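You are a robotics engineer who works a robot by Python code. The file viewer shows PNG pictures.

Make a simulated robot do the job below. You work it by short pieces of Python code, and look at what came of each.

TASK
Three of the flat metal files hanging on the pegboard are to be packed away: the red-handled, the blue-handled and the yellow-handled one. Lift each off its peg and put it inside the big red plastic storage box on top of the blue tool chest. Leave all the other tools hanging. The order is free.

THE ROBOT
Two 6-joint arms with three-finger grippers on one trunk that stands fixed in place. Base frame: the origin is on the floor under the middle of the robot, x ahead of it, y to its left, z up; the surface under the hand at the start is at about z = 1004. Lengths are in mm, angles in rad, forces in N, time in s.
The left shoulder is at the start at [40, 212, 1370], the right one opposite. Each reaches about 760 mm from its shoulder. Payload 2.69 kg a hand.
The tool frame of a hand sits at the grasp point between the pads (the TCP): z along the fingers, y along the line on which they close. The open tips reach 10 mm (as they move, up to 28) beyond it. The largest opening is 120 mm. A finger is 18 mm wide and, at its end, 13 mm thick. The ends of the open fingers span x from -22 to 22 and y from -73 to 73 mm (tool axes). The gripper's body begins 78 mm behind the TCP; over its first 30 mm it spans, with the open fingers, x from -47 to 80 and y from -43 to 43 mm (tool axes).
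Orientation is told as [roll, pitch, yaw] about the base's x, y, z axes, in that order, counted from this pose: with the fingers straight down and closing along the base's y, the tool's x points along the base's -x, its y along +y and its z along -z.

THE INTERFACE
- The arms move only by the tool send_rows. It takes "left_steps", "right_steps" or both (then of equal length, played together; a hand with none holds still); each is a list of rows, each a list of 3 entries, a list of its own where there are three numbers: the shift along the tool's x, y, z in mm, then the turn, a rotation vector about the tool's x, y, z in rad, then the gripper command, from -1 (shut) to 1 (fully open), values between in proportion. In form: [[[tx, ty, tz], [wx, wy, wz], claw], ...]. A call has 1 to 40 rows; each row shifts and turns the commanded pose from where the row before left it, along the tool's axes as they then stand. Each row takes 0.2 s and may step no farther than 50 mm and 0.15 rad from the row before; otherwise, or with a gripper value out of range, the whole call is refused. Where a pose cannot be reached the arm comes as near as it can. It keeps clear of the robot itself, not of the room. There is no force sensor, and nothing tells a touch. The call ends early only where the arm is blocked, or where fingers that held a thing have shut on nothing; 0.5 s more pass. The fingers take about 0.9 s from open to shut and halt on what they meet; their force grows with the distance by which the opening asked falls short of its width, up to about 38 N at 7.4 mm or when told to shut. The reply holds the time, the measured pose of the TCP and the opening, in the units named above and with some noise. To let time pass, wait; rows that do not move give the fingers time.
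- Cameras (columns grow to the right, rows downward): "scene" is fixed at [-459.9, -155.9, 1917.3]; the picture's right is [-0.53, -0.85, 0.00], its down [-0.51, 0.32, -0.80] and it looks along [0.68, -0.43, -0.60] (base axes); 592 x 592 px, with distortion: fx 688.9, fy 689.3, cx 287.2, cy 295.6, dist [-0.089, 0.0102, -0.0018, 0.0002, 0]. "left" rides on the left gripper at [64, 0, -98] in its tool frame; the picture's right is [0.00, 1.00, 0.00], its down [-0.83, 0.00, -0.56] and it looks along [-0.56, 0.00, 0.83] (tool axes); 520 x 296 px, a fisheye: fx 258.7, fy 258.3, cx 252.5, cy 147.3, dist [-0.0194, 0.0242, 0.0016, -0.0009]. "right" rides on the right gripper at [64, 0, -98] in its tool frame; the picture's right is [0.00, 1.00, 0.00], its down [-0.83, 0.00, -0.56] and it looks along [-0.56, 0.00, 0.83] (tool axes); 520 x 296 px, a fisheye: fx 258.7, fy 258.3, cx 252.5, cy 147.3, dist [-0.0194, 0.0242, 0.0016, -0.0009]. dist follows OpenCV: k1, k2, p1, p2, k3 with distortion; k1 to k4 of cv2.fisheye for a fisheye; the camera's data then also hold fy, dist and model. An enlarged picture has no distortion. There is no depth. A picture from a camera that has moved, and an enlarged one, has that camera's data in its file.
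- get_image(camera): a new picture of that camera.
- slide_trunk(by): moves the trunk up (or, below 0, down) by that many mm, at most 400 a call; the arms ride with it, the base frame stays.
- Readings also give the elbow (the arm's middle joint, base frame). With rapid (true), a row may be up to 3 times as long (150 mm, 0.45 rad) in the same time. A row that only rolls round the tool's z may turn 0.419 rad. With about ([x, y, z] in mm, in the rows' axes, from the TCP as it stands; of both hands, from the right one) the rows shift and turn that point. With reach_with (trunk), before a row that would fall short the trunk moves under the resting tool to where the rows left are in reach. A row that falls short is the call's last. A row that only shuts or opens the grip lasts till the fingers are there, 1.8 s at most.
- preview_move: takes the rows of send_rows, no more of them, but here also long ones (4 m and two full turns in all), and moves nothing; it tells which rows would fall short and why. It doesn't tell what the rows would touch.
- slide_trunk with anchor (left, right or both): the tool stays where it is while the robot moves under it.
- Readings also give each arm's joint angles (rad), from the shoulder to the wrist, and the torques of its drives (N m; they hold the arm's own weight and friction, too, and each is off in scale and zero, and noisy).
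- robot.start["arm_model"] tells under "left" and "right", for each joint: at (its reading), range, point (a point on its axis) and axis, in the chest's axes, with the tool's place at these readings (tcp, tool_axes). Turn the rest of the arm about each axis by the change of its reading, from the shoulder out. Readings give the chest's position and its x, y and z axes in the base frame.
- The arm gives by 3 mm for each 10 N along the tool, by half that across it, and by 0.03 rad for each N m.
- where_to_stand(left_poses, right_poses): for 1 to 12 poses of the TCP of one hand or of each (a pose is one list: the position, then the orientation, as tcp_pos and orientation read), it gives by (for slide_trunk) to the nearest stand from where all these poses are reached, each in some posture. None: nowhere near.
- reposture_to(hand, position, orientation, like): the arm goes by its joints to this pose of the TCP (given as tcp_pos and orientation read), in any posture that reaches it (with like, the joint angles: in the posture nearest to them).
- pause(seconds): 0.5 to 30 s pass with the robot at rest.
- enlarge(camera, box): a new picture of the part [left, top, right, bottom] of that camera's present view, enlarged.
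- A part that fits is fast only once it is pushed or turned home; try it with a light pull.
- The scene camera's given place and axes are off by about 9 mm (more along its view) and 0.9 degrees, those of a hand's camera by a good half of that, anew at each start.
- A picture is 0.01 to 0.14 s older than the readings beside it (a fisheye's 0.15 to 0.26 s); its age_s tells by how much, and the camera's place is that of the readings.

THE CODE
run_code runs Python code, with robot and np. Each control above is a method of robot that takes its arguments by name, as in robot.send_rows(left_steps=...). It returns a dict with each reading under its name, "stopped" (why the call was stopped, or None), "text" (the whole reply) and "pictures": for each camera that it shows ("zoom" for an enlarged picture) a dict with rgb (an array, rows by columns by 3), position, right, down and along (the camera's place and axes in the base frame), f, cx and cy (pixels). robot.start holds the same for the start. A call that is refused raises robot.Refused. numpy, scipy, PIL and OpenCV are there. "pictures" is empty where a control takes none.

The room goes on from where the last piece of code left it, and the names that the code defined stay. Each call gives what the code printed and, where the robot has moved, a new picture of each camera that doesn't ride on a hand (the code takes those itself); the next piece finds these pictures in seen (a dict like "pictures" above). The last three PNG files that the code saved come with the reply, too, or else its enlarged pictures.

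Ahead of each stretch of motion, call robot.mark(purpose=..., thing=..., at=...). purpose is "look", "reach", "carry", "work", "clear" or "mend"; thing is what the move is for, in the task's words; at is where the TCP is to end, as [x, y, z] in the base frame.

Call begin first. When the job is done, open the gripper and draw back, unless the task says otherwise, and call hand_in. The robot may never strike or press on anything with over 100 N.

Request:
begin()

```text
The code runs in /workdir/runs/start0.
time: 0.0
left_tcp_pos: [521.8, 388.1, 1295.1]
left_orientation: [0.0, 0.001, -0.002]
left_grip_width: 119.9
left_joint angles: [1.845, 0.337, 0.0, 0.04, -0.094, -1.869, -0.353]
left_joint torques: [14.09, -2.44, 0.54, 3.78, -0.17, 0.17, -0.28]
left_elbow: [299.9, 311.5, 1470.4]
right_tcp_pos: [366.7, -391.6, 1334.9]
right_orientation: [0.001, 0.0, 0.001]
right_grip_width: 120.2
right_joint angles: [-0.26, 2.538, 0.0, 1.578, 2.538, -1.304, 0.005]
right_joint torques: [8.99, 6.09, 0.17, -3.29, 0.12, -0.17, -0.05]
right_elbow: [128.7, -378.3, 1596.1]
trunk travel left (down, up): [-497.0, 0.0]
chest position: [0.7, -0.6, 1370.6]
chest axes: [[1.0, -0.0002, -0.0002], [0.0002, 1.0, 0.0], [0.0002, 0.0, 1.0]]
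at 0 s; pictures: scene
```

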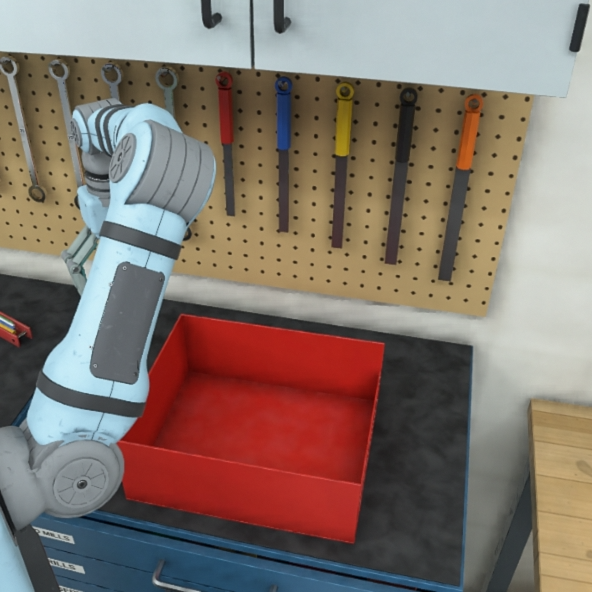

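```python
import json
print({k:(v if k not in('pictures','text') else '') for k,v in robot.start.items()})
from PIL import Image
def save(p,name,s=1):
    im=Image.fromarray(p['rgb'].astype(np.uint8))
    if s!=1: im=im.resize((im.width*s,im.height*s),Image.LANCZOS)
    im.save(name)
z=robot.enlarge(camera='scene',box=[200,50,500,350])
print({k:v for k,v in z['pictures']['zoom'].items() if k!='rgb'},z['pictures']['zoom']['rgb'].shape)
save(z['pictures']['zoom'],'z.png')
r=robot.get_image(camera='right');save(r['pictures']['right'],'r.png',2)
print({k:v for k,v in r['pictures']['right'].items() if k!='rgb'})
l=robot.get_image(camera='left');save(l['pictures']['left'],'l.png',2)
print({k:v for k,v in robot.start['pictures']['scene'].items() if k!='rgb'})
```

```text
{'stopped': None, 'text': '', 'time': 0.0, 'left_tcp_pos': [521.8, 388.1, 1295.1], 'left_orientation': [0.0, 0.001, -0.002], 'left_grip_width': 119.9, 'left_joint angles': [1.845, 0.337, 0.0, 0.04, -0.094, -1.869, -0.353], 'left_joint torques': [14.09, -2.44, 0.54, 3.78, -0.17, 0.17, -0.28], 'left_elbow': [299.9, 311.5, 1470.4], 'right_tcp_pos': [366.7, -391.6, 1334.9], 'right_orientation': [0.001, 0.0, 0.001], 'right_grip_width': 120.2, 'right_joint angles': [-0.26, 2.538, 0.0, 1.578, 2.538, -1.304, 0.005], 'right_joint torques': [8.99, 6.09, 0.17, -3.29, 0.12, -0.17, -0.05], 'right_elbow': [128.7, -378.3, 1596.1], 'trunk travel left (down, up)': [-497.0, 0.0], 'chest position': [0.7, -0.6, 1370.6], 'chest axes': [[1.0, -0.0002, -0.0002], [0.0002, 1.0, 0.0], [0.0002, 0.0, 1.0]], 'pictures': '', 'arm_model': {'left': {'at': [1.84464, 0.33632, 0.0, 0.03997, -0.09355, -1.86995, -0.35221], 'range': [[-1.15192, 2.96706], [-0.40143, 2.56563], [0.0, 0.0], [0.03491, 2.51327], [-2.86234, 2.86234], [-2.00713, 2.00713],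 [-3.00197, 3.00197]], 'point': [[39.7, 147.4, 0.1], [39.7, 212.1, 0.1], [119.6, 241.1, 22.6], [298.6, 308.8, 101.7], [375.7, 334.4, 97.7], [521.4, 387.9, 145.4], [521.4, 387.9, 90.4]], 'axis': [[0.0, -1.0, 0.0], [-0.2706, 0.0, 0.9627], [0.0, 0.0, 0.0], [0.3177, -0.944, 0.0893], [-0.8972, -0.3297, -0.2937], [0.3449, -0.9386, 0.0], [0.001, 0.0004, 1.0]], 'slides': [False, False, False, False, False, False, False], 'tcp': [521.2, 387.8, -75.0], 'tool_axes': [[-1.0, 0.0001, 0.001], [0.0001, 1.0, -0.0004], [-0.001, -0.0004, -1.0]]}, 'right': {'at': [-0.26005, 2.53823, 0.0, 1.57813, 2.53719, -1.30463, 0.00454], 'range': [[-1.15192, 2.96706], [-0.40143, 2.56563], [0.0, 0.0], [0.03491, 2.51327], [-2.86234, 2.86234], [-2.00713, 2.00713], [-3.00197, 3.00197]], 'point': [[39.7, -147.4, 0.1], [39.7, -212.0, 0.1], [58.3, -261.9, 70.1], [128.5, -378.4, 226.3], [208.3, -393.8, 228.2], [365.1, -393.1, 185.5], [365.1, -393.1, 130.5]], 'axis': [[0.0, -1.0, 0.0], [-0.9664, 0.0, 0.2569], [0.0, 0.0, 0.0], [0.1458, 0.8234, 0.5483], [0.9649, 0.0042, -0.2627], [0.0043, -1.0, 0.0], [0.0003, 0.0, -1.0]], 'slides': [False, False, False, False, False, False, False], 'tcp': [365.1, -393.1, -34.9], 'tool_axes': [[-1.0, 0.0002, -0.0003], [0.0002, 1.0, 0.0], [0.0003, 0.0, -1.0]]}}}
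{'position': array([-459.9, -155.9, 1917.3]), 'right': array([-0.5309, -0.8475,  0.    ]), 'down': array([-0.5073,  0.3178, -0.8011]), 'along': array([ 0.6789, -0.4253, -0.5986]), 'f': 1336.9, 'cx': 171.2, 'cy': 484.8, 'age_s': 0.088} (592, 592, 3)
{'position': array([ 303. , -393.6, 1432.3]), 'right': array([-4.2e-03,  1.0e+00,  7.0e-04]), 'down': array([0.8313, 0.003 , 0.5559]), 'along': array([ 0.5559,  0.0029, -0.8313]), 'f': 258.7, 'cx': 252.5, 'cy': 147.3, 'fy': 258.3, 'dist': array([-0.0194,  0.0242,  0.0016, -0.0009]), 'model': 'fisheye', 'age_s': 0.215}
{'position': array([-459.9, -155.9, 1917.3]), 'right': array([-0.5309, -0.8475,  0.    ]), 'down': array([-0.5073,  0.3178, -0.8011]), 'along': array([ 0.6789, -0.4253, -0.5986]), 'f': 688.9, 'cx': 287.2, 'cy': 295.6, 'fy': 689.3, 'dist': array([-0.089 ,  0.0102, -0.0018,  0.0002,  0.    ]), 'model': 'radial', 'age_s': 0.088}
at 0 s; pictures: z.png, r.png, l.png
```

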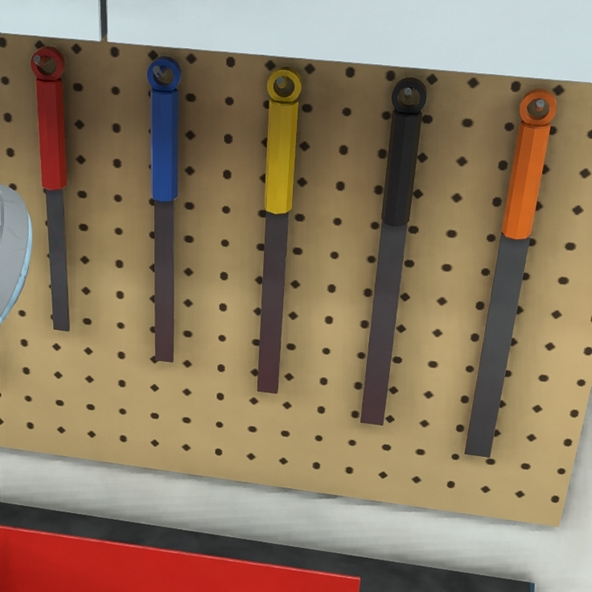

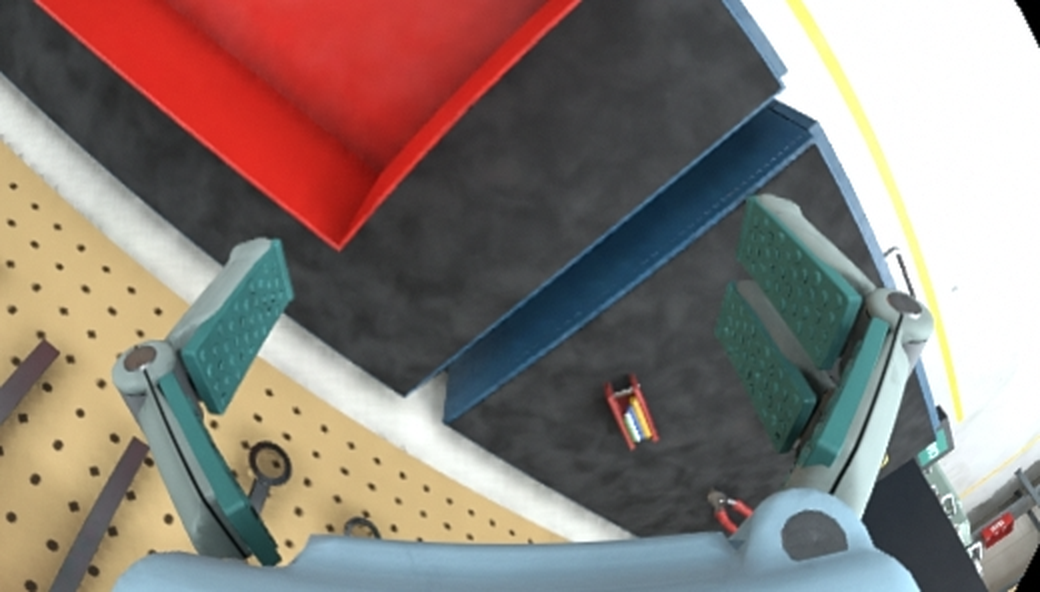

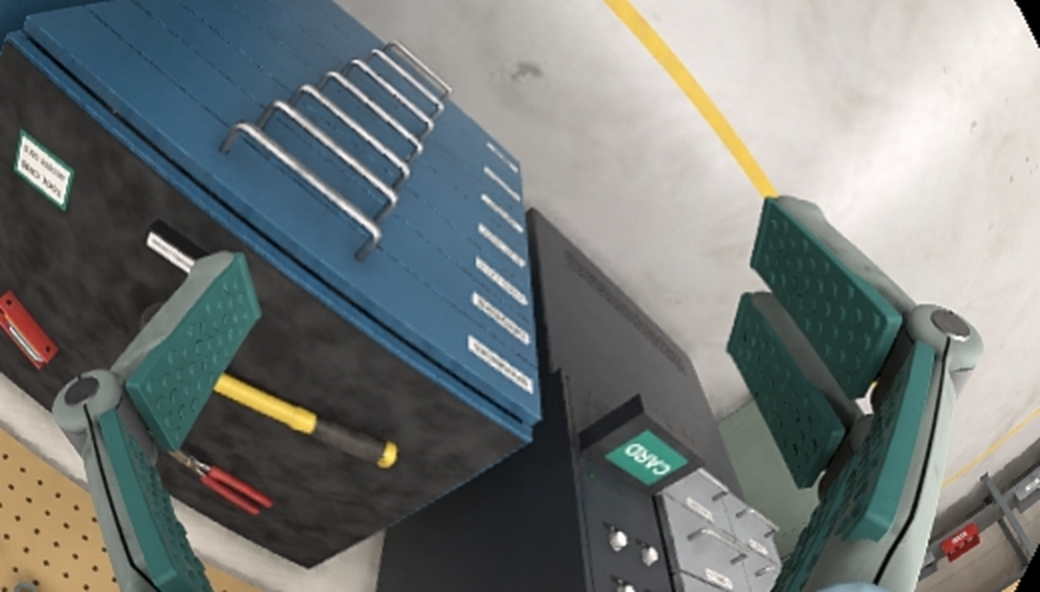

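```python
import cv2
from scipy.spatial.transform import Rotation as Rot
def ray(p,u,v):
    m=p.get('model'); f=p['f']; fy=p.get('fy',f)
    K=np.array([[f,0,p['cx']],[0,fy,p['cy']],[0,0,1.]])
    pt=np.array([[[u,v]]],float)
    if m=='fisheye': xy=cv2.fisheye.undistortPoints(pt,K,np.array(p['dist'],float))[0,0]
    elif m=='radial': xy=cv2.undistortPoints(pt,K,np.array(p['dist'],float))[0,0]
    else: xy=[(u-p['cx'])/f,(v-p['cy'])/fy]
    d=np.array(p['right'])*xy[0]+np.array(p['down'])*xy[1]+np.array(p['along'])
    return np.array(p['position'],float),d/np.linalg.norm(d)
def proj(p,X):
    X=np.atleast_2d(np.array(X,float))-np.array(p['position'])
    c=np.stack([X@p['right'],X@p['down'],X@p['along']],1)
    m=p.get('model'); f=p['f']; fy=p.get('fy',f)
    K=np.array([[f,0,p['cx']],[0,fy,p['cy']],[0,0,1.]])
    if m=='fisheye': o=cv2.fisheye.projectPoints(c[:,None,:],np.zeros(3),np.zeros(3),K,np.array(p['dist'],float))[0]
    else: o=cv2.projectPoints(c[:,None,:],np.zeros(3),np.zeros(3),K,np.array(p['dist'],float) if m=='radial' else None)[0]
    return o[:,0,:]
def onplane(p,u,v,n,d):
    o,r=ray(p,u,v); n=np.array(n,float); return o+r*(d-o@n)/(r@n)
def onz(p,u,v,z): return onplane(p,u,v,[0,0,1],z)
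def tri(*obs):
    A=np.zeros((3,3));b=np.zeros(3);rs=[]
    for p,u,v in obs:
        o,r=ray(p,u,v);M=np.eye(3)-np.outer(r,r);A+=M;b+=M@o;rs.append((o,M))
    X=np.linalg.solve(A,b)
    return X,[float(np.linalg.norm(M@(X-o))) for o,M in rs]
np.set_printoptions(precision=3,suppress=True)
S0=robot.start['pictures']['scene'];R0=r['pictures']['right'];L0=l['pictures']['left'];Z0=z['pictures']['zoom']
print('box back left top',tri((S0,182,314),(R0,169.5,124.5)))
print('box back left bottom',tri((S0,190,370),(R0,192,85)))
print('red tip',tri((S0,231,215.5),(R0,70,221)))
print('blue tip',tri((S0,283.5,232),(R0,25.5,173)))
for uv in [(473,346),(462,587),(80,511),(354,543),(127,499),(190,370),(0,274)]: print(uv,onz(S0,*uv,1004))
for uv in [(404,395),(781,89),(727,0),(0,72)]: print(uv,onz(R0,uv[0]/2,uv[1]/2,1004))
z1=robot.enlarge(camera='scene',box=[205,55,305,155]);Z1=z1['pictures']['zoom'];save(Z1,'z1.png')
z2=robot.enlarge(camera='scene',box=[300,65,400,165]);Z2=z2['pictures']['zoom'];save(Z2,'z2.png')
save(S0,'s.png',2)
```

```text
box back left top (array([ 452.151, -501.56 , 1158.866]), [5.041886406790529, 5.04188640679063])
box back left bottom (array([ 446.614, -500.398, 1028.845]), [6.472017266627259, 6.472017266627305])
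red tip (array([ 586.739, -683.096, 1231.807]), [7.176432272050204, 7.176432272049979])
blue tip (array([ 505.368, -752.038, 1214.501]), [6.5956313561845015, 6.5956313561842785])
(473, 346) [  230.596 -1033.576  1004.   ]
(462, 587) [-149.822 -646.198 1004.   ]
(80, 511) [ 267.324 -224.725 1004.   ]
(354, 543) [  -6.525 -558.898 1004.   ]
(127, 499) [ 250.425 -297.747 1004.   ]
(190, 370) [ 471.649 -516.868 1004.   ]
(0, 274) [1005.219 -277.432 1004.   ]
(404, 395) [ 732.681 -510.766 1004.   ]
(781, 89) [ 366.078 -145.229 1004.   ]
(727, 0) [ 294.431 -209.259 1004.   ]
(0, 72) [ 291.782 -957.69  1004.   ]
at 0 s; pictures: z1.png, z2.png, s.png
```

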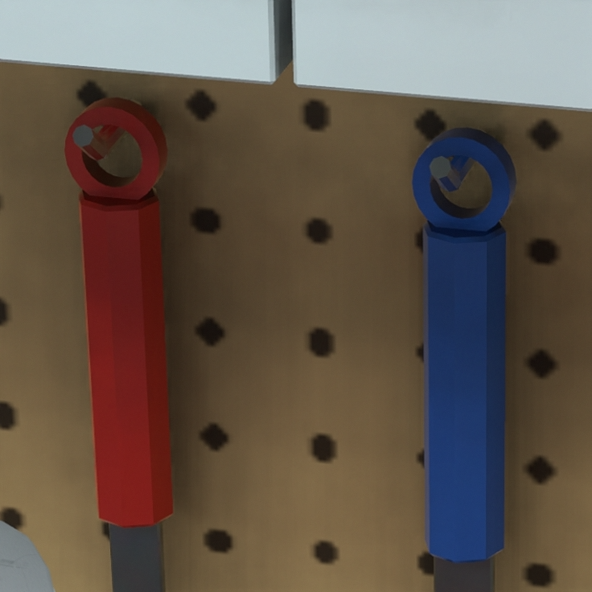

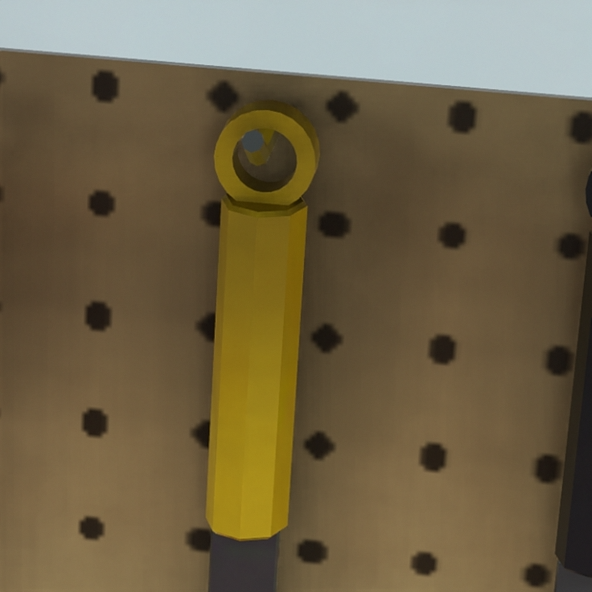

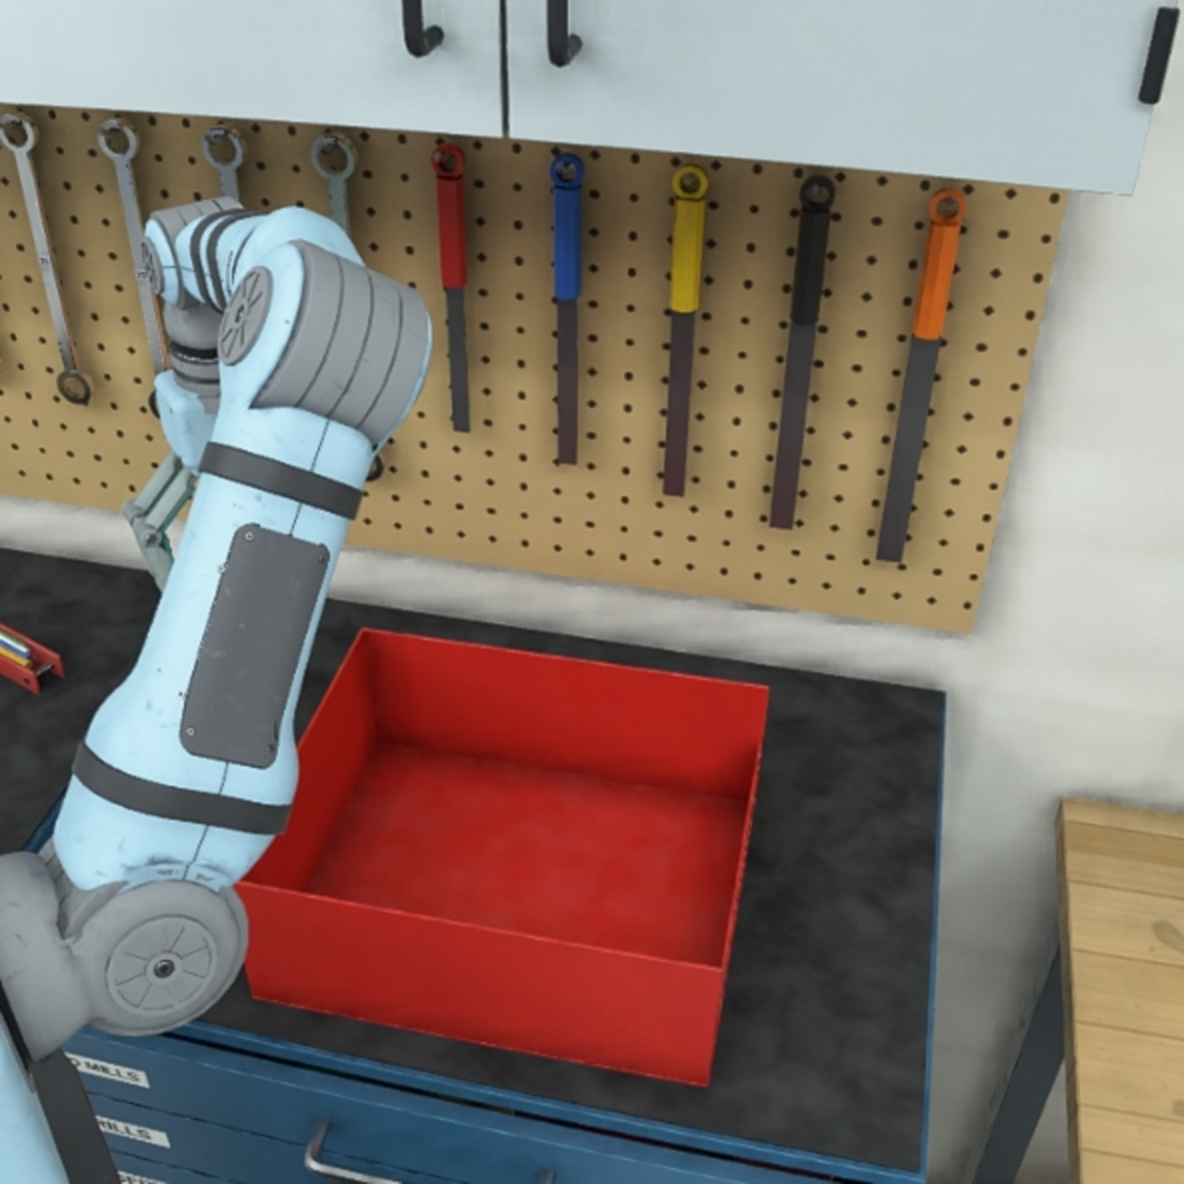

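```python
z3=robot.enlarge(camera='right',box=[0,60,236,296]);Z3=z3['pictures']['zoom'];save(Z3,'z3.png',2)
print({k:v for k,v in Z3.items() if k!='rgb'},Z3['rgb'].shape)
from scipy import ndimage as ndi
def holes(p,sig=12,thr=0.62,amin=6,amax=900):
    rgb=p['rgb'].astype(float); g=rgb[...,0]*0.6+rgb[...,1]*0.4
    bg=cv2.medianBlur(p['rgb'].astype(np.uint8),2*sig+1).astype(float)
    gb=bg[...,0]*0.6+bg[...,1]*0.4
    tan=(bg[...,0]>bg[...,2]*1.25)&(bg[...,1]>bg[...,0]*0.66)&(bg[...,1]<bg[...,0]*0.97)&(bg[...,2]>bg[...,0]*0.35)
    m=(g<thr*gb)
    lab,n=ndi.label(m);out=[]
    for i,sl in enumerate(ndi.find_objects(lab)):
        mm=lab[sl]==i+1;A=mm.sum()
        if A<amin or A>amax: continue
        h,w=mm.shape
        if max(h,w)>3*min(h,w) or A<0.45*h*w: continue
        y0,y1,x0,x1=sl[0].start-3,sl[0].stop+3,sl[1].start-3,sl[1].stop+3
        if y0<0 or x0<0 or y1>g.shape[0] or x1>g.shape[1]: continue
        if not tan[y0:y1,x0:x1].all(): continue
        pat=g[y0:y1,x0:x1]/gb[y0:y1,x0:x1]
        bord=np.r_[pat[0],pat[-1],pat[:,0],pat[:,-1]]
        if bord.min()<0.8: continue
        wgt=np.clip(0.85-pat,0,None);yy,xx=np.mgrid[y0:y1,x0:x1]
        out.append([(wgt*xx).sum()/wgt.sum(),(wgt*yy).sum()/wgt.sum()])
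    return np.array(out)
def draw(p,pts,name,s=2,labels=None,col=(0,255,0)):
    im=cv2.resize(p['rgb'].astype(np.uint8),None,fx=s,fy=s,interpolation=cv2.INTER_CUBIC)
    for i,(u,v) in enumerate(pts):
        if not(np.isfinite(u) and abs(u)<5000 and abs(v)<5000): continue
        c=(int(round((u+.5)*s-.5)),int(round((v+.5)*s-.5)))
        cv2.circle(im,c,2,col,-1)
        cv2.putText(im,str(i if labels is None else labels[i]),(c[0]+5,c[1]-5),cv2.FONT_HERSHEY_SIMPLEX,0.4,(0,0,255),1)
    Image.fromarray(im).save(name)
H0=holes(Z0);draw(Z0,H0,'h0.png');H3=holes(Z3);draw(Z3,H3,'h3.png');print(len(H0),len(H3))
```

```text
{'position': array([ 303. , -393.6, 1432.3]), 'right': array([-0.004,  1.   ,  0.001]), 'down': array([0.831, 0.003, 0.556]), 'along': array([ 0.556,  0.003, -0.831]), 'f': 305.4, 'cx': 539.4, 'cy': 183.1, 'age_s': 0.215} (520, 520, 3)
134 56
at 0 s; pictures: z3.png, h0.png, h3.png
```

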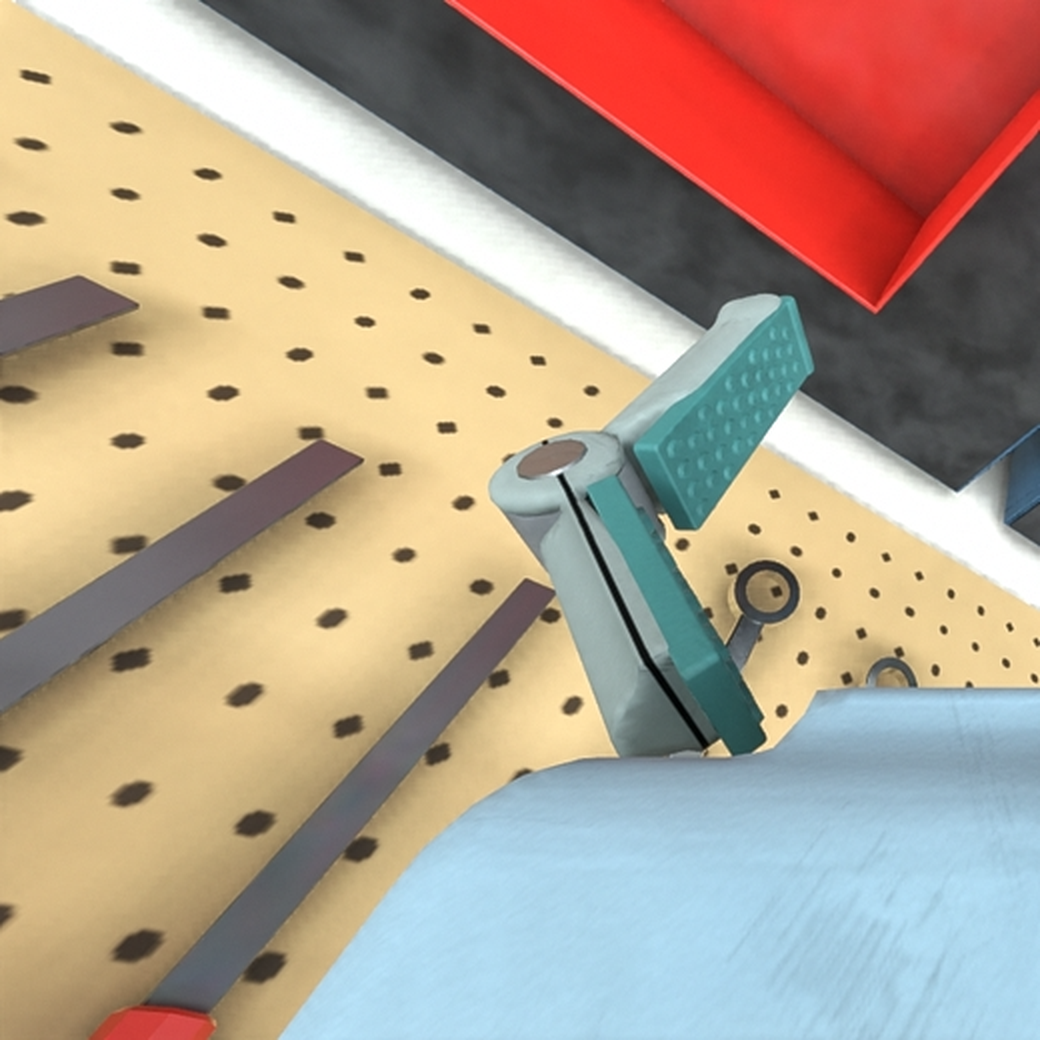

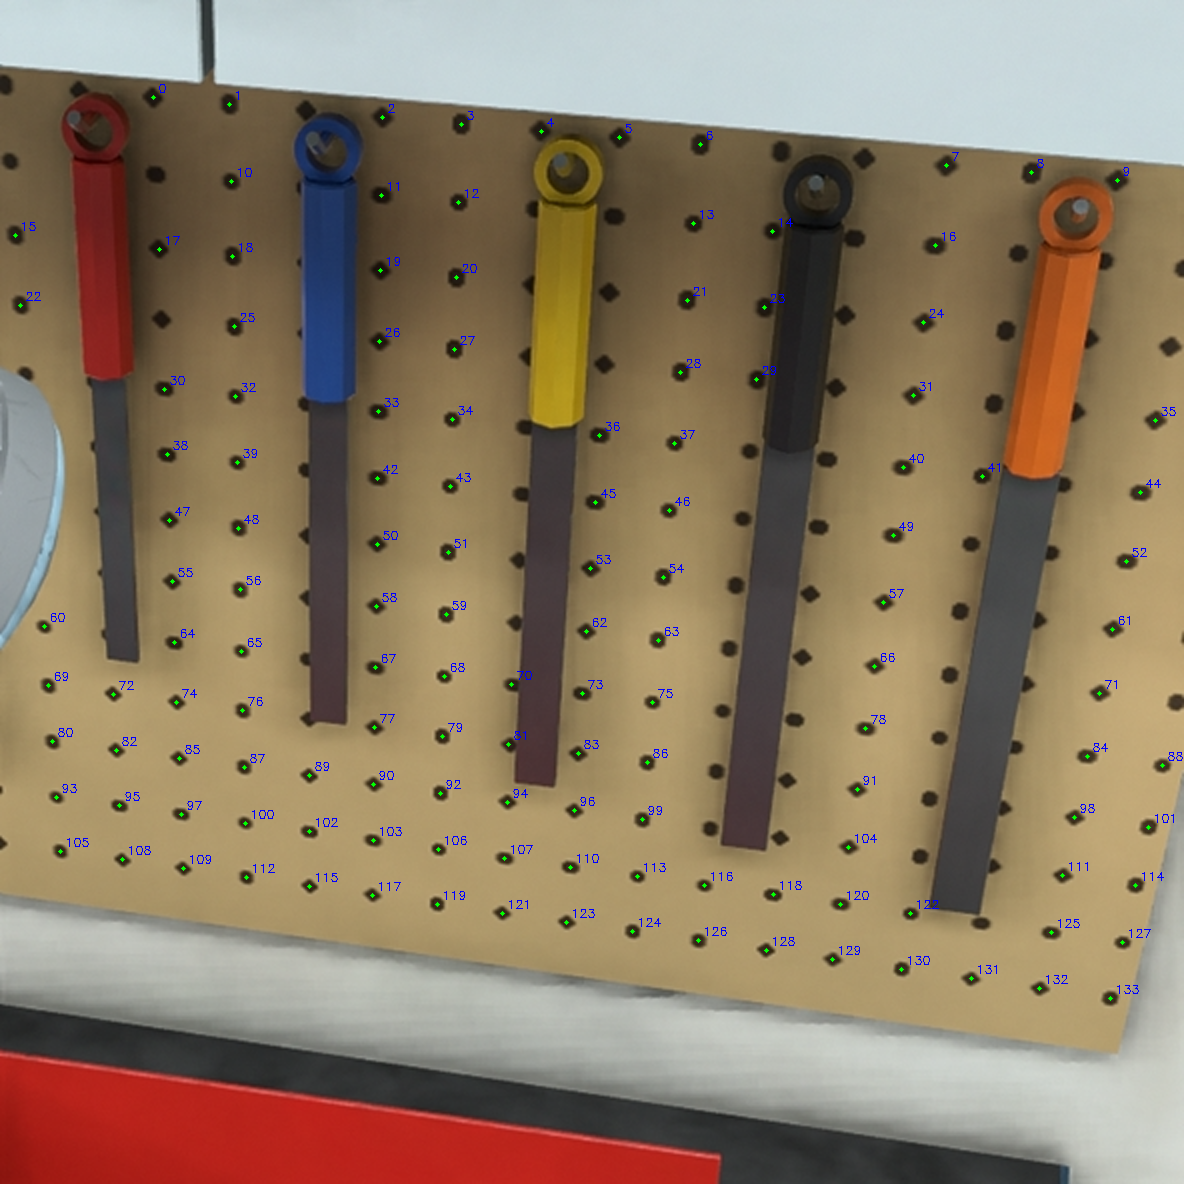

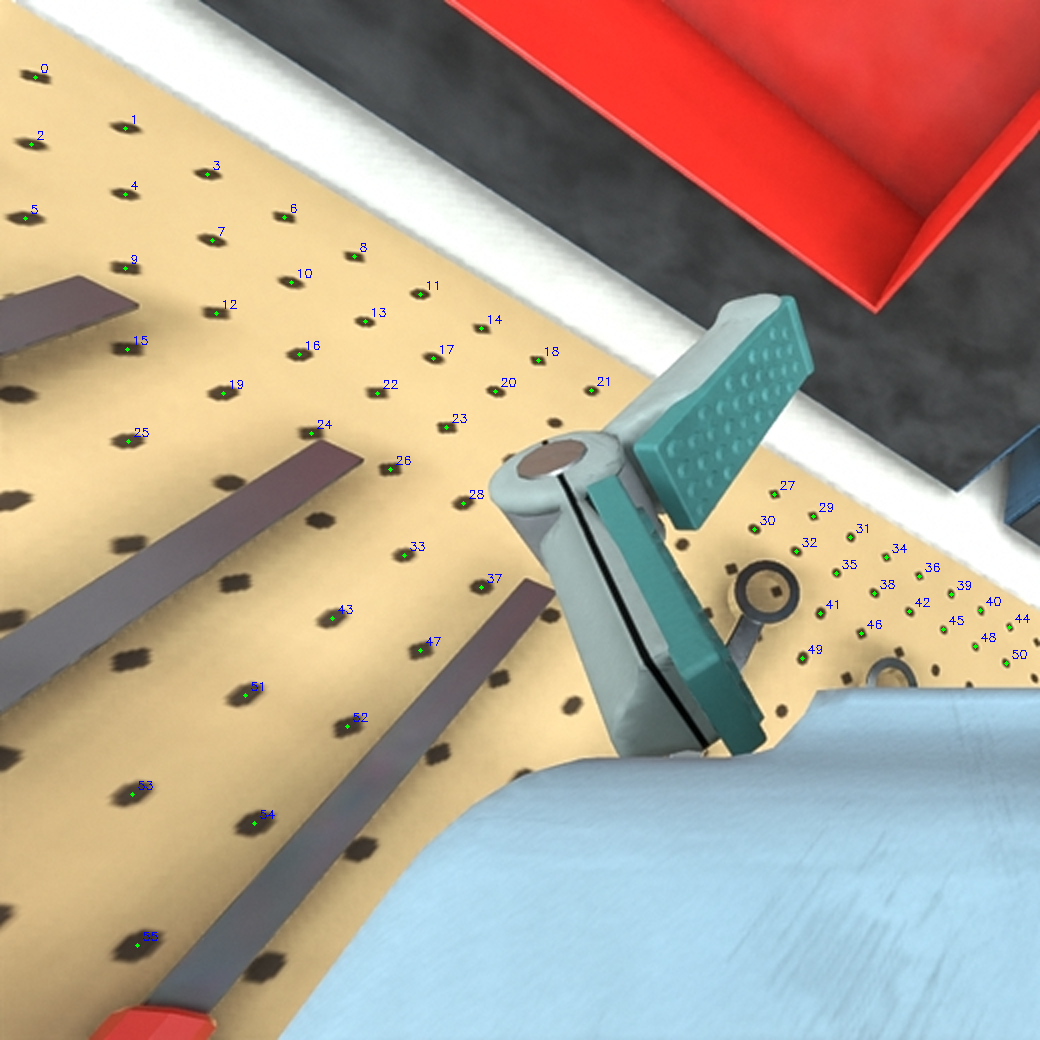

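```python
from scipy.optimize import least_squares
def index(H,seeds):
    src=np.array([H[k] for k in seeds]);dst=np.array(list(seeds.values()),float)
    Hm,_=cv2.findHomography(src,dst)
    for tol in (0.2,0.2,0.25):
        g=cv2.perspectiveTransform(H[:,None,:],Hm)[:,0];gi=np.round(g);ok=np.abs(g-gi).max(1)<tol
        Hm,_=cv2.findHomography(H[ok],gi[ok])
    return H[ok],gi[ok]
h0,g0=index(H0,{133:(0,0),105:(16,0),112:(13,0),1:(13,12),124:(7,0),6:(7,12)})
h3,g3=index(H3,{21:(13,0),0:(5,0),53:(13,7),55:(14,8),37:(14,4),24:(11,3),8:(9,0)})
print(len(h0),len(h3))
def adj(p,dp,dr):
    # dp, dr in the camera's own axes
    q=dict(p);M=np.stack([p['right'],p['down'],p['along']],1).astype(float)
    U,_,Vt=np.linalg.svd(M);M=U@Vt
    q['position']=np.array(p['position'])+M@dp
    M2=M@Rot.from_rotvec(dr).as_matrix();q['right'],q['down'],q['along']=M2.T
    return q
def board(x,g):
    th,d,a0,z0,sa,sz=x[:6]
    n=np.array([np.cos(th),np.sin(th),0]);a=np.array([-np.sin(th),np.cos(th),0])
    return d*n+np.outer(a0+sa*g[:,0],a)+np.outer(z0+sz*g[:,1],[0,0,1])
def res(x):
    ps=adj(Z0,x[6:9],x[9:12]);pr=adj(Z3,x[12:15],x[15:18])
    return np.r_[((proj(ps,board(x,g0))-h0)/0.5).ravel(),((proj(pr,board(x,g3))-h3)/0.5).ravel(),x[6:9]/[5,5,8],x[9:12]/0.009,x[12:15]/3,x[15:18]/0.006]
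x0=np.r_[-0.78,900,-550,1100,33,33,np.zeros(12)]
s=least_squares(res,x0,x_scale='jac');X=s.x;print(X,np.sqrt(np.mean(s.fun**2)))
print(np.sqrt(np.diag(np.linalg.inv(s.jac.T@s.jac))))
```

```text
134 56
[  -0.786  898.467 -570.245 1099.801   34.235   34.233    1.754    4.371
    2.004   -0.006   -0.002   -0.006    0.152    1.578   -0.664    0.002
   -0.005    0.001] 0.458121767799072
[0.004 5.309 4.743 4.474 0.306 0.307 3.709 2.921 7.702 0.001 0.003 0.003
 2.747 2.69  2.921 0.002 0.003 0.004]
at 0 s; pictures: none, as the robot has not moved
```

```python
TH=-np.pi/4
N=np.array([np.cos(TH),np.sin(TH),0]);A=np.array([-np.sin(TH),np.cos(TH),0]);UP=np.array([0,0,1.])
WM=np.stack([N,A,UP],1)
W=lambda P:np.array(P,float)@WM
B=lambda w:np.array(w,float)@WM.T
cs=lambda p:adj(p,X[6:9],X[9:12]); cr=lambda p:adj(p,X[12:15],X[15:18])
def T(*o):
    P,e=tri(*o);return W(P).round(1),np.round(e,1)
h=lambda u,v:((u+.5)/2-.5,(v+.5)/2-.5)
print('red tip L',T((cs(Z0),*h(108,659)),(cr(Z3),*h(555,592))))
print('red tip R',T((cs(Z0),*h(139,662)),(cr(Z3),*h(527,577))))
print('blue tip L',T((cs(Z0),*h(311,721)),(cr(Z3),*h(364,460))))
print('blue tip R',T((cs(Z0),*h(346,725)),(cr(Z3),*h(323,440))))
print('yel tip L',T((cs(Z0),*h(515,782)),(cr(Z3),*h(139,305))))
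print('yel tip R',T((cs(Z0),*h(554,787)),(cr(Z3),*h(79,276))))
print('red blade top R',T((cs(Z0),*h(126,378)),(cr(Z3),*h(146,1004))))
print('box BL top',T((cs(S0),*h(361,629)),(cr(Z3),*h(876,312))))
print('box BL floor',T((cs(S0),*h(377,741)),(cr(Z3),*h(923,219))))
zb=robot.enlarge(camera='scene',box=[105,280,405,580]);ZB=zb['pictures']['zoom'];save(ZB,'zb.png',2)
zb=robot.enlarge(camera='right',box=[60,0,300,140]);ZB2=zb['pictures']['zoom'];save(ZB2,'zb2.png',2)
zb=robot.enlarge(camera='scene',box=[0,30,130,130]);ZW=zb['pictures']['zoom'];save(ZW,'zw.png',2)
```

```text
red tip L (array([ 878.2,  -63. , 1235.3]), array([0.3, 0.3]))
red tip R (array([ 882.7,  -77.6, 1232.4]), array([0.3, 0.3]))
blue tip L (array([ 880.5, -166. , 1213.1]), array([0.4, 0.4]))
blue tip R (array([ 881.9, -183.5, 1212.2]), array([0.1, 0.1]))
yel tip L (array([ 880.2, -269.4, 1192.9]), array([0.2, 0.2]))
yel tip R (array([ 879.6, -288.9, 1193.3]), array([0.1, 0.1]))
red blade top R (array([ 880.4,  -77.9, 1386.3]), array([1.2, 1.2]))
box BL top (array([ 690.6,  -27.8, 1131. ]), array([0.4, 0.4]))
box BL floor (array([689.1, -32.1, 994.4]), array([0.9, 0.9]))
at 0 s; pictures: zb.png, zb2.png, zw.png
```

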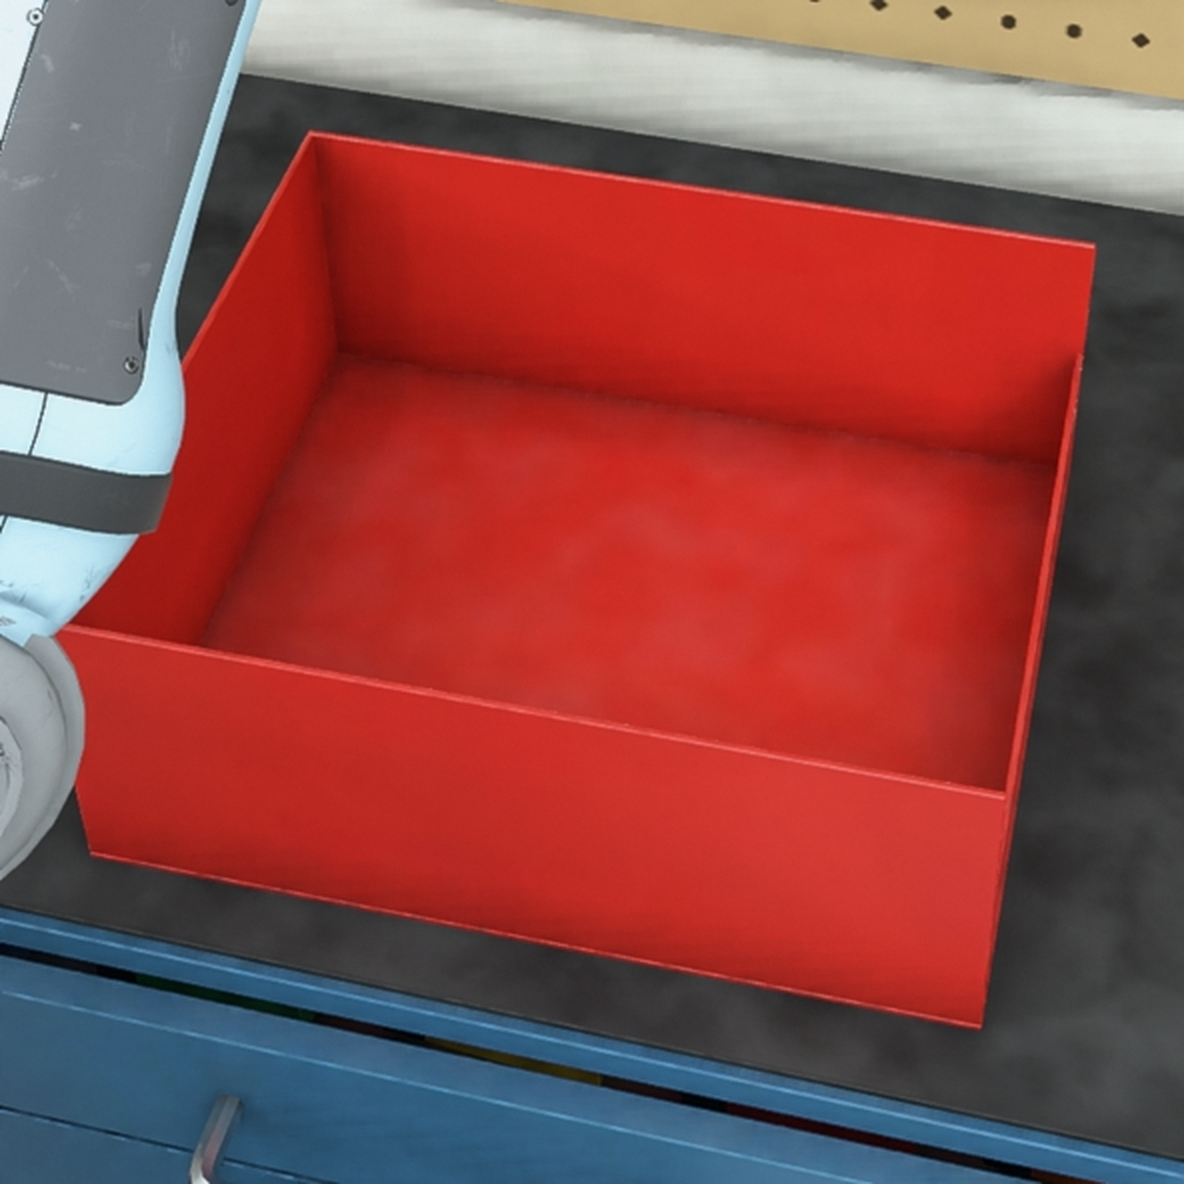

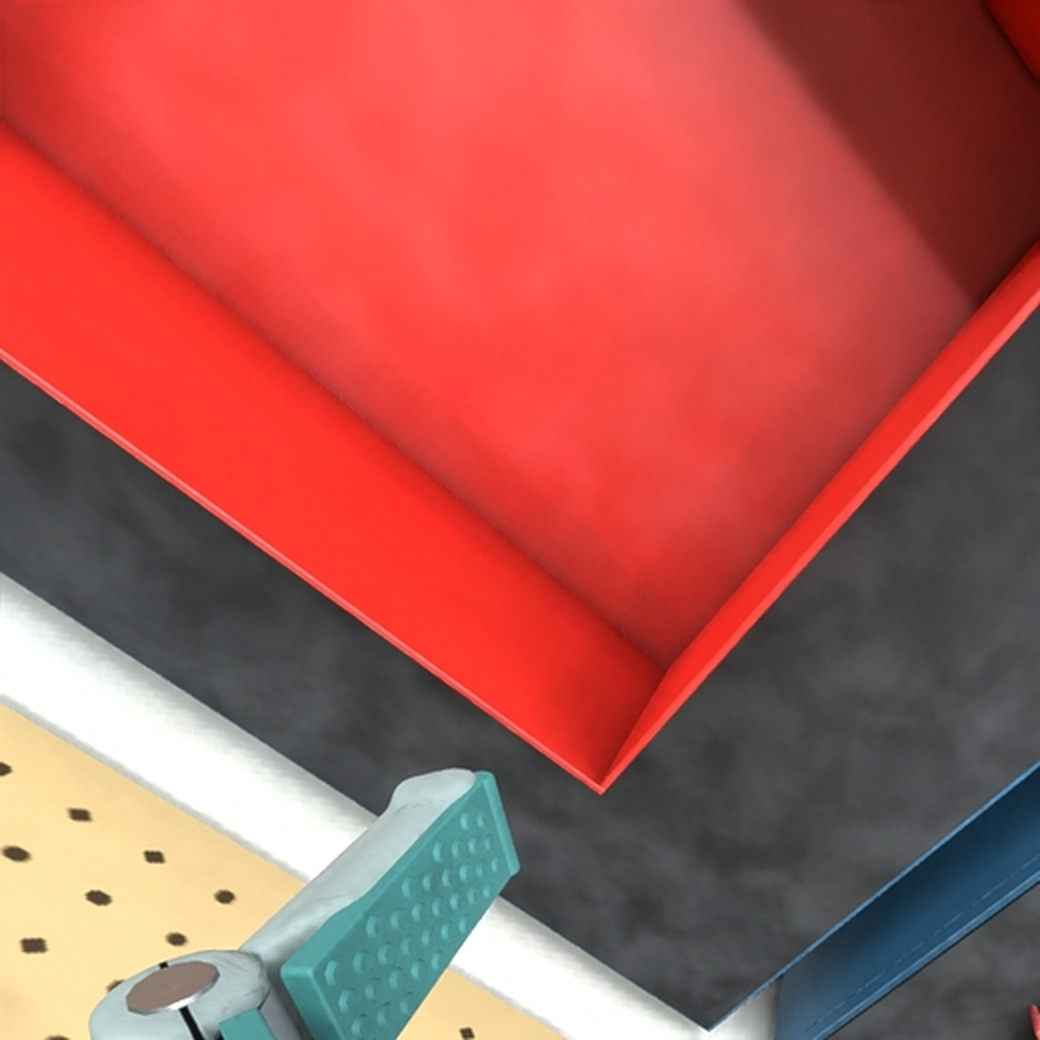

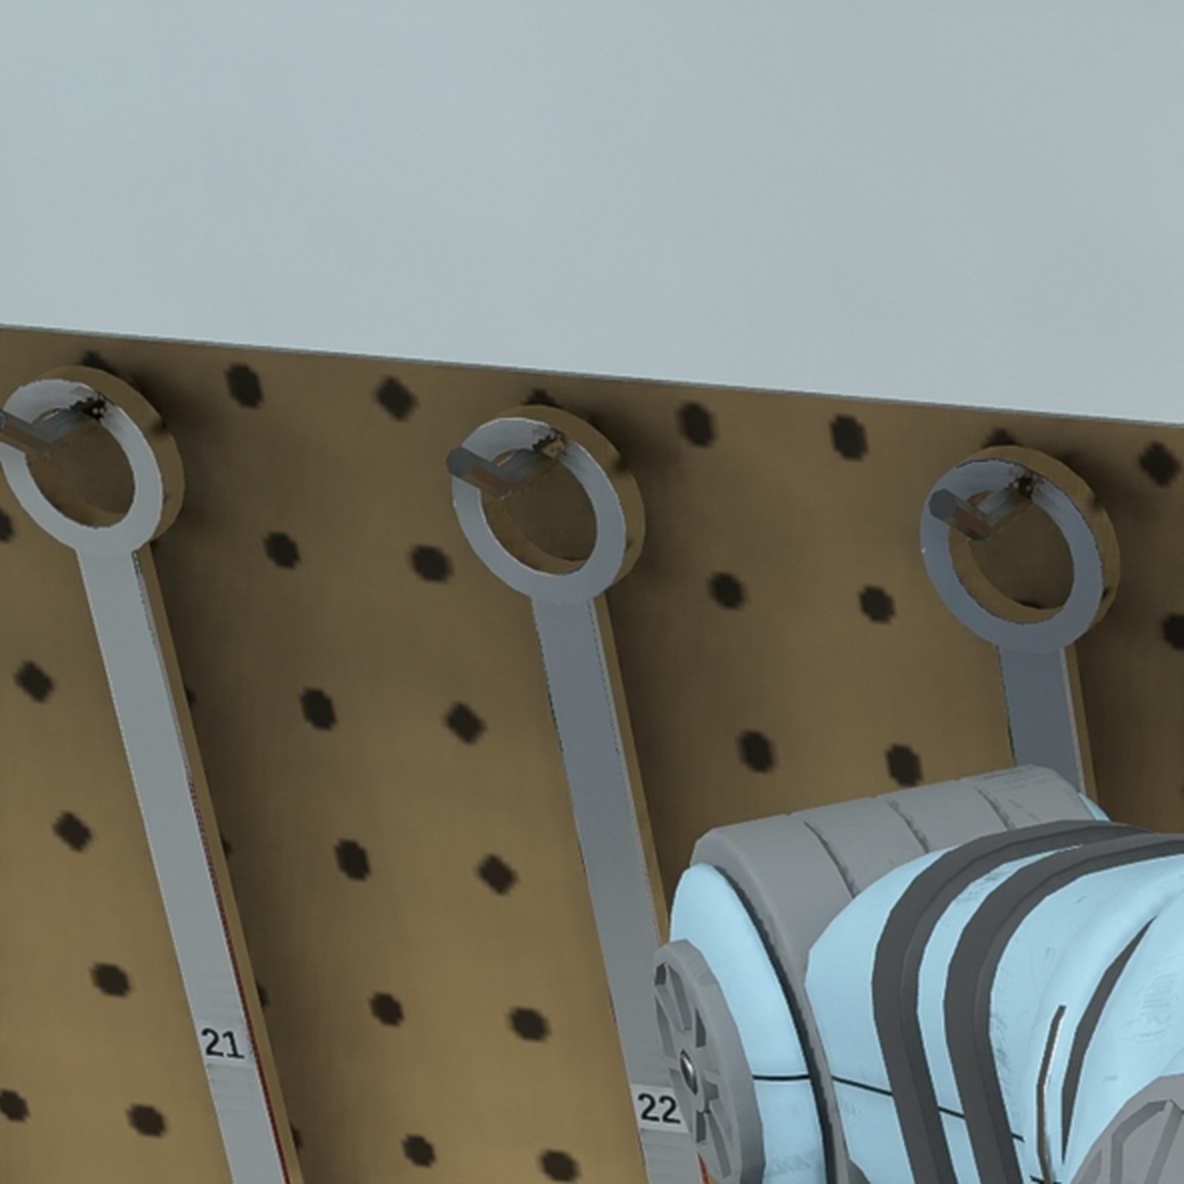

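```python
pn=lambda p,uv,n: W(onplane(p,*uv,N,n)).round(1)
pa=lambda p,uv,a: W(onplane(p,*uv,A,a)).round(1)
pz=lambda p,uv,z: W(onz(p,*uv,z)).round(1)
for nm,p,c,top,l,r_,il,ir,hb,ht,tip,bend in [('red',Z1,(113,153),(113,106),(65,153),(161,153),(84,153),(142,153),((99,515),(173,512)),(120,203),(82,135),(98,153)),
   ('blue',Z2,(462,184),(462,137),(413,184),(511,184),(431,184),(492,184),((427,550),(504,550)),(464,232),(441,167),(451,186)),
   ('yellow',cs(Z2),(264,158),(264,109),(214,158),(315,158),(233,158),(296,158),((206,526),(288,526)),(264,207),(253,141),(259,158))]:
    p=cs(Z1) if nm!='yellow' else cs(Z2)
    C=pn(p,c,876)
    print(nm,'ring c',C,'top',pn(p,top,876),'out',pn(p,l,876),pn(p,r_,876),'in',pn(p,il,876),pn(p,ir,876))
    print('  handle bottom',pn(p,hb[0],880),pn(p,hb[1],880),'top',pn(p,ht,875),'tip',pa(p,tip,C[1]),'bend',pa(p,bend,C[1]))
for c,tip,bend,root in [((538,511),(461,462),(503,490),(550,450)),((1012,556),(943,504),(980,530),(1022,490))]:
    for nn in (880,888):
        C=pn(cs(ZW),h(*c),nn);print('wrench',C,pa(cs(ZW),h(*tip),C[1]),pa(cs(ZW),h(*bend),C[1]),pa(cs(ZW),h(*root),C[1]))
for zt in (1131,1140):
  print([pz(cs(ZB),h(*uv),zt) for uv in [(310,131),(1096,243),(1016,799),(62,628)]])
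for zt in (992,1004):
  print([pz(cs(ZB),h(*uv),zt) for uv in [(91,855),(982,1028)]])
print('cab edge',[pn(cs(S0),h(*uv),nn) for nn in (560,600,650) for uv in [(505,138),(1133,194)]])
print('cab handles',[pn(cs(S0),h(*uv),nn) for nn in (530,570) for uv in [(420,55),(562,63)]])
print('tcp',W(robot.start['right_tcp_pos']),'elbow',W(robot.start['right_elbow']),'sh',W([40,-212,1370]))
```

```text
red ring c [ 876.   -71.1 1502.4] top [ 876.   -71.9 1516.2] out [ 876.   -56.4 1501.2] [ 876.   -85.7 1503.7] in [ 876.   -62.2 1501.7] [ 876.   -79.9 1503.2]
  handle bottom [ 880.   -59.  1386.5] [ 880.   -83.  1390.1] top [ 875.   -72.8 1488.1] tip [ 849.4  -71.1 1516.9] bend [ 862.5  -71.1 1507.1]
blue ring c [ 876.  -175.4 1502.4] top [ 876.  -175.4 1516. ] out [ 876.  -161.  1501.1] [ 876.  -189.8 1503.7] in [ 876.  -166.3 1501.6] [ 876.  -184.3 1503.2]
  handle bottom [ 880.  -163.6 1386.4] [ 880.  -187.6 1389. ] top [ 875.  -176.3 1488.8] tip [ 851.1 -175.4 1516.1] bend [ 862.9 -175.4 1506.5]
yellow ring c [ 876.  -279.2 1502.2] top [ 876.  -278.4 1516.1] out [ 876.  -265.  1500.9] [ 876.  -293.6 1503.4] in [ 876.  -270.4 1501.4] [ 876.  -288.3 1503. ]
  handle bottom [ 880.  -267.3 1386.8] [ 880.  -292.  1389.5] top [ 875.  -280.1 1488.4] tip [ 853.3 -279.2 1515.2] bend [ 866.4 -279.2 1505.6]
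wrench [ 880.   245.1 1496.6] [ 855.8  245.1 1514.4] [ 868.8  245.1 1504.6] [ 888.9  245.1 1506.2]
wrench [ 888.   250.1 1493.6] [ 863.7  250.1 1511.5] [ 876.7  250.1 1501.6] [ 897.   250.1 1503.3]
wrench [ 880.   140.1 1496. ] [ 855.   140.1 1514.8] [ 868.4  140.1 1505.2] [ 888.5  140.1 1506.6]
wrench [ 888.   144.3 1493. ] [ 862.8  144.3 1511.9] [ 876.3  144.3 1502.2] [ 896.5  144.3 1503.7]
[array([ 691.9,  -28.4, 1131. ]), array([ 698.2, -398. , 1131. ]), array([ 390.2, -406.2, 1131. ]), array([ 384.4,  -42.3, 1131. ])]
[array([ 681.4,  -33.1, 1140. ]), array([ 687.7, -398.5, 1140. ]), array([ 383.3, -406.6, 1140. ]), array([ 377.5,  -46.9, 1140. ])]
[array([381.9, -34.5, 992. ]), array([ 387.9, -403.2,  992. ])]
[array([ 374.2,  -39.7, 1004. ]), array([ 380. , -403.7, 1004. ])]
cab edge [array([ 560. , -213.4, 1638.6]), array([ 560. , -571.6, 1639.8]), array([ 600. , -201.9, 1624.4]), array([ 600. , -578.6, 1625.7]), array([ 650. , -187.4, 1606.8]), array([ 650. , -587.2, 1608.1])]
cab handles [array([ 530. , -173.9, 1692.8]), array([ 530. , -255.5, 1693.7]), array([ 570. , -159.7, 1681. ]), array([ 570. , -245.8, 1681.9])]
tcp [ 536.199  -17.607 1334.9  ] elbow [ 358.503 -176.494 1596.1  ] sh [ 178.191 -121.622 1370.   ]
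at 0 s; pictures: none, as the robot has not moved
```

```python
AM=robot.start['arm_model']['right']
q0=np.array(AM['at']);RNG=np.array(AM['range']);PT=np.array(AM['point']);AX=np.array(AM['axis'])
def fk(q,cz=1370.6):
    R=np.eye(3);t=np.zeros(3);pts=[]
    for i in range(7):
        pts.append(R@PT[i]+t)
        if i==2: continue
        Ri=Rot.from_rotvec(AX[i]/np.linalg.norm(AX[i])*(q[i]-q0[i])).as_matrix()
        t=R@(PT[i]-Ri@PT[i])+t;R=R@Ri
    c=np.array([0.7,-0.6,cz])
    return R@np.array(AM['tcp'])+t+c,R@np.array(AM['tool_axes']).T,np.array(pts)+c
RD=np.diag([-1.,1,-1])
o2R=lambda o:Rot.from_euler('xyz',o).as_matrix()@RD
R2o=lambda R:Rot.from_matrix(R@RD).as_euler('xyz')
IDX=[0,1,3,4,5,6]
def ik(P,R,qi,cz=1370.6,lim=True):
    def f(v):
        q=np.zeros(7);q[IDX]=v;p,r,_=fk(q,cz)
        return np.r_[p-P,200*Rot.from_matrix(r@R.T).as_rotvec()]
    v=np.array(qi)[IDX]
    s=least_squares(f,np.clip(v,RNG[IDX,0]+1e-4,RNG[IDX,1]-1e-4),bounds=(RNG[IDX,0],RNG[IDX,1])) if lim else least_squares(f,v)
    q=np.zeros(7);q[IDX]=s.x;return q,np.linalg.norm(s.fun)
def allik(P,R,cz=1370.6,n=30):
    rs=np.random.RandomState(0);out=[]
    for k in range(n):
        q,e=ik(P,R,rs.uniform(RNG[:,0],RNG[:,1]),cz)
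        if e<0.5 and not any(np.abs(q-o).max()<0.05 for o in out): out.append(q)
    return out
def RW(x,z):
    x=B(x);z=B(z);z=z/np.linalg.norm(z);x=x-z*(x@z);x/=np.linalg.norm(x);return np.stack([x,np.cross(z,x),z],1)
RG=RW([0,0,-1],[1,0,0]);print(R2o(RG))
for a in (-72,-175,-279):
    for q in allik(B([865,a,1425]),RG): print('grasp',a,q.round(2),'elbow',W(fk(q)[2][3]).round())
for nm,xx,a in [('blade right',[0,-1,0],-160),('blade left',[0,1,0],-280)]:
  for nn in (470,610):
    for q in allik(B([nn,a,1040]),RW(xx,[0,0,-1])): print(nm,nn,q.round(2),'elbow',W(fk(q)[2][3]).round())
```

```text
solution.py:74: UserWarning: Gimbal lock detected. Setting third angle to zero since it is not possible to uniquely determine all angles.
[-0.785 -1.571  0.   ]
grasp -72 [ 1.01  0.81  0.    1.2  -0.07 -0.81  0.45] elbow [ 460. -141. 1286.]
grasp -72 [-0.71  2.33  0.    1.2   0.26 -0.64  2.35] elbow [ 437. -164. 1505.]
grasp -175 [ 0.81  1.13  0.    1.2   0.25 -0.7   0.49] elbow [ 444. -231. 1304.]
grasp -175 [-0.44  2.01  0.    1.2   0.06 -0.5   2.13] elbow [ 422. -253. 1472.]
grasp -279 [ 0.56  1.41  0.    1.    0.7  -0.42  0.39] elbow [ 418. -292. 1346.]
grasp -279 [-0.07  1.73  0.    1.   -2.86  0.22 -1.68] elbow [ 406. -305. 1415.]
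grasp -279 [ 0.56  1.41  0.    1.   -2.45  0.42 -2.75] elbow [ 418. -292. 1346.]
grasp -279 [-0.08  1.73  0.    1.    0.27 -0.22  1.47] elbow [ 406. -304. 1415.]
blade right 610 [ 0.16  1.14  0.    1.38 -2.02  1.65  2.19] elbow [ 400. -277. 1254.]
blade right 610 [ 0.16  1.14  0.    1.38  1.12 -1.65 -0.96] elbow [ 400. -277. 1254.]
blade right 610 [-0.91  2.    0.    1.38 -0.95  0.75  2.11] elbow [ 448. -230. 1424.]
blade right 610 [-0.91  2.    0.    1.38  2.19 -0.75 -1.04] elbow [ 448. -230. 1424.]
at 0 s; pictures: none, as the robot has not moved
```

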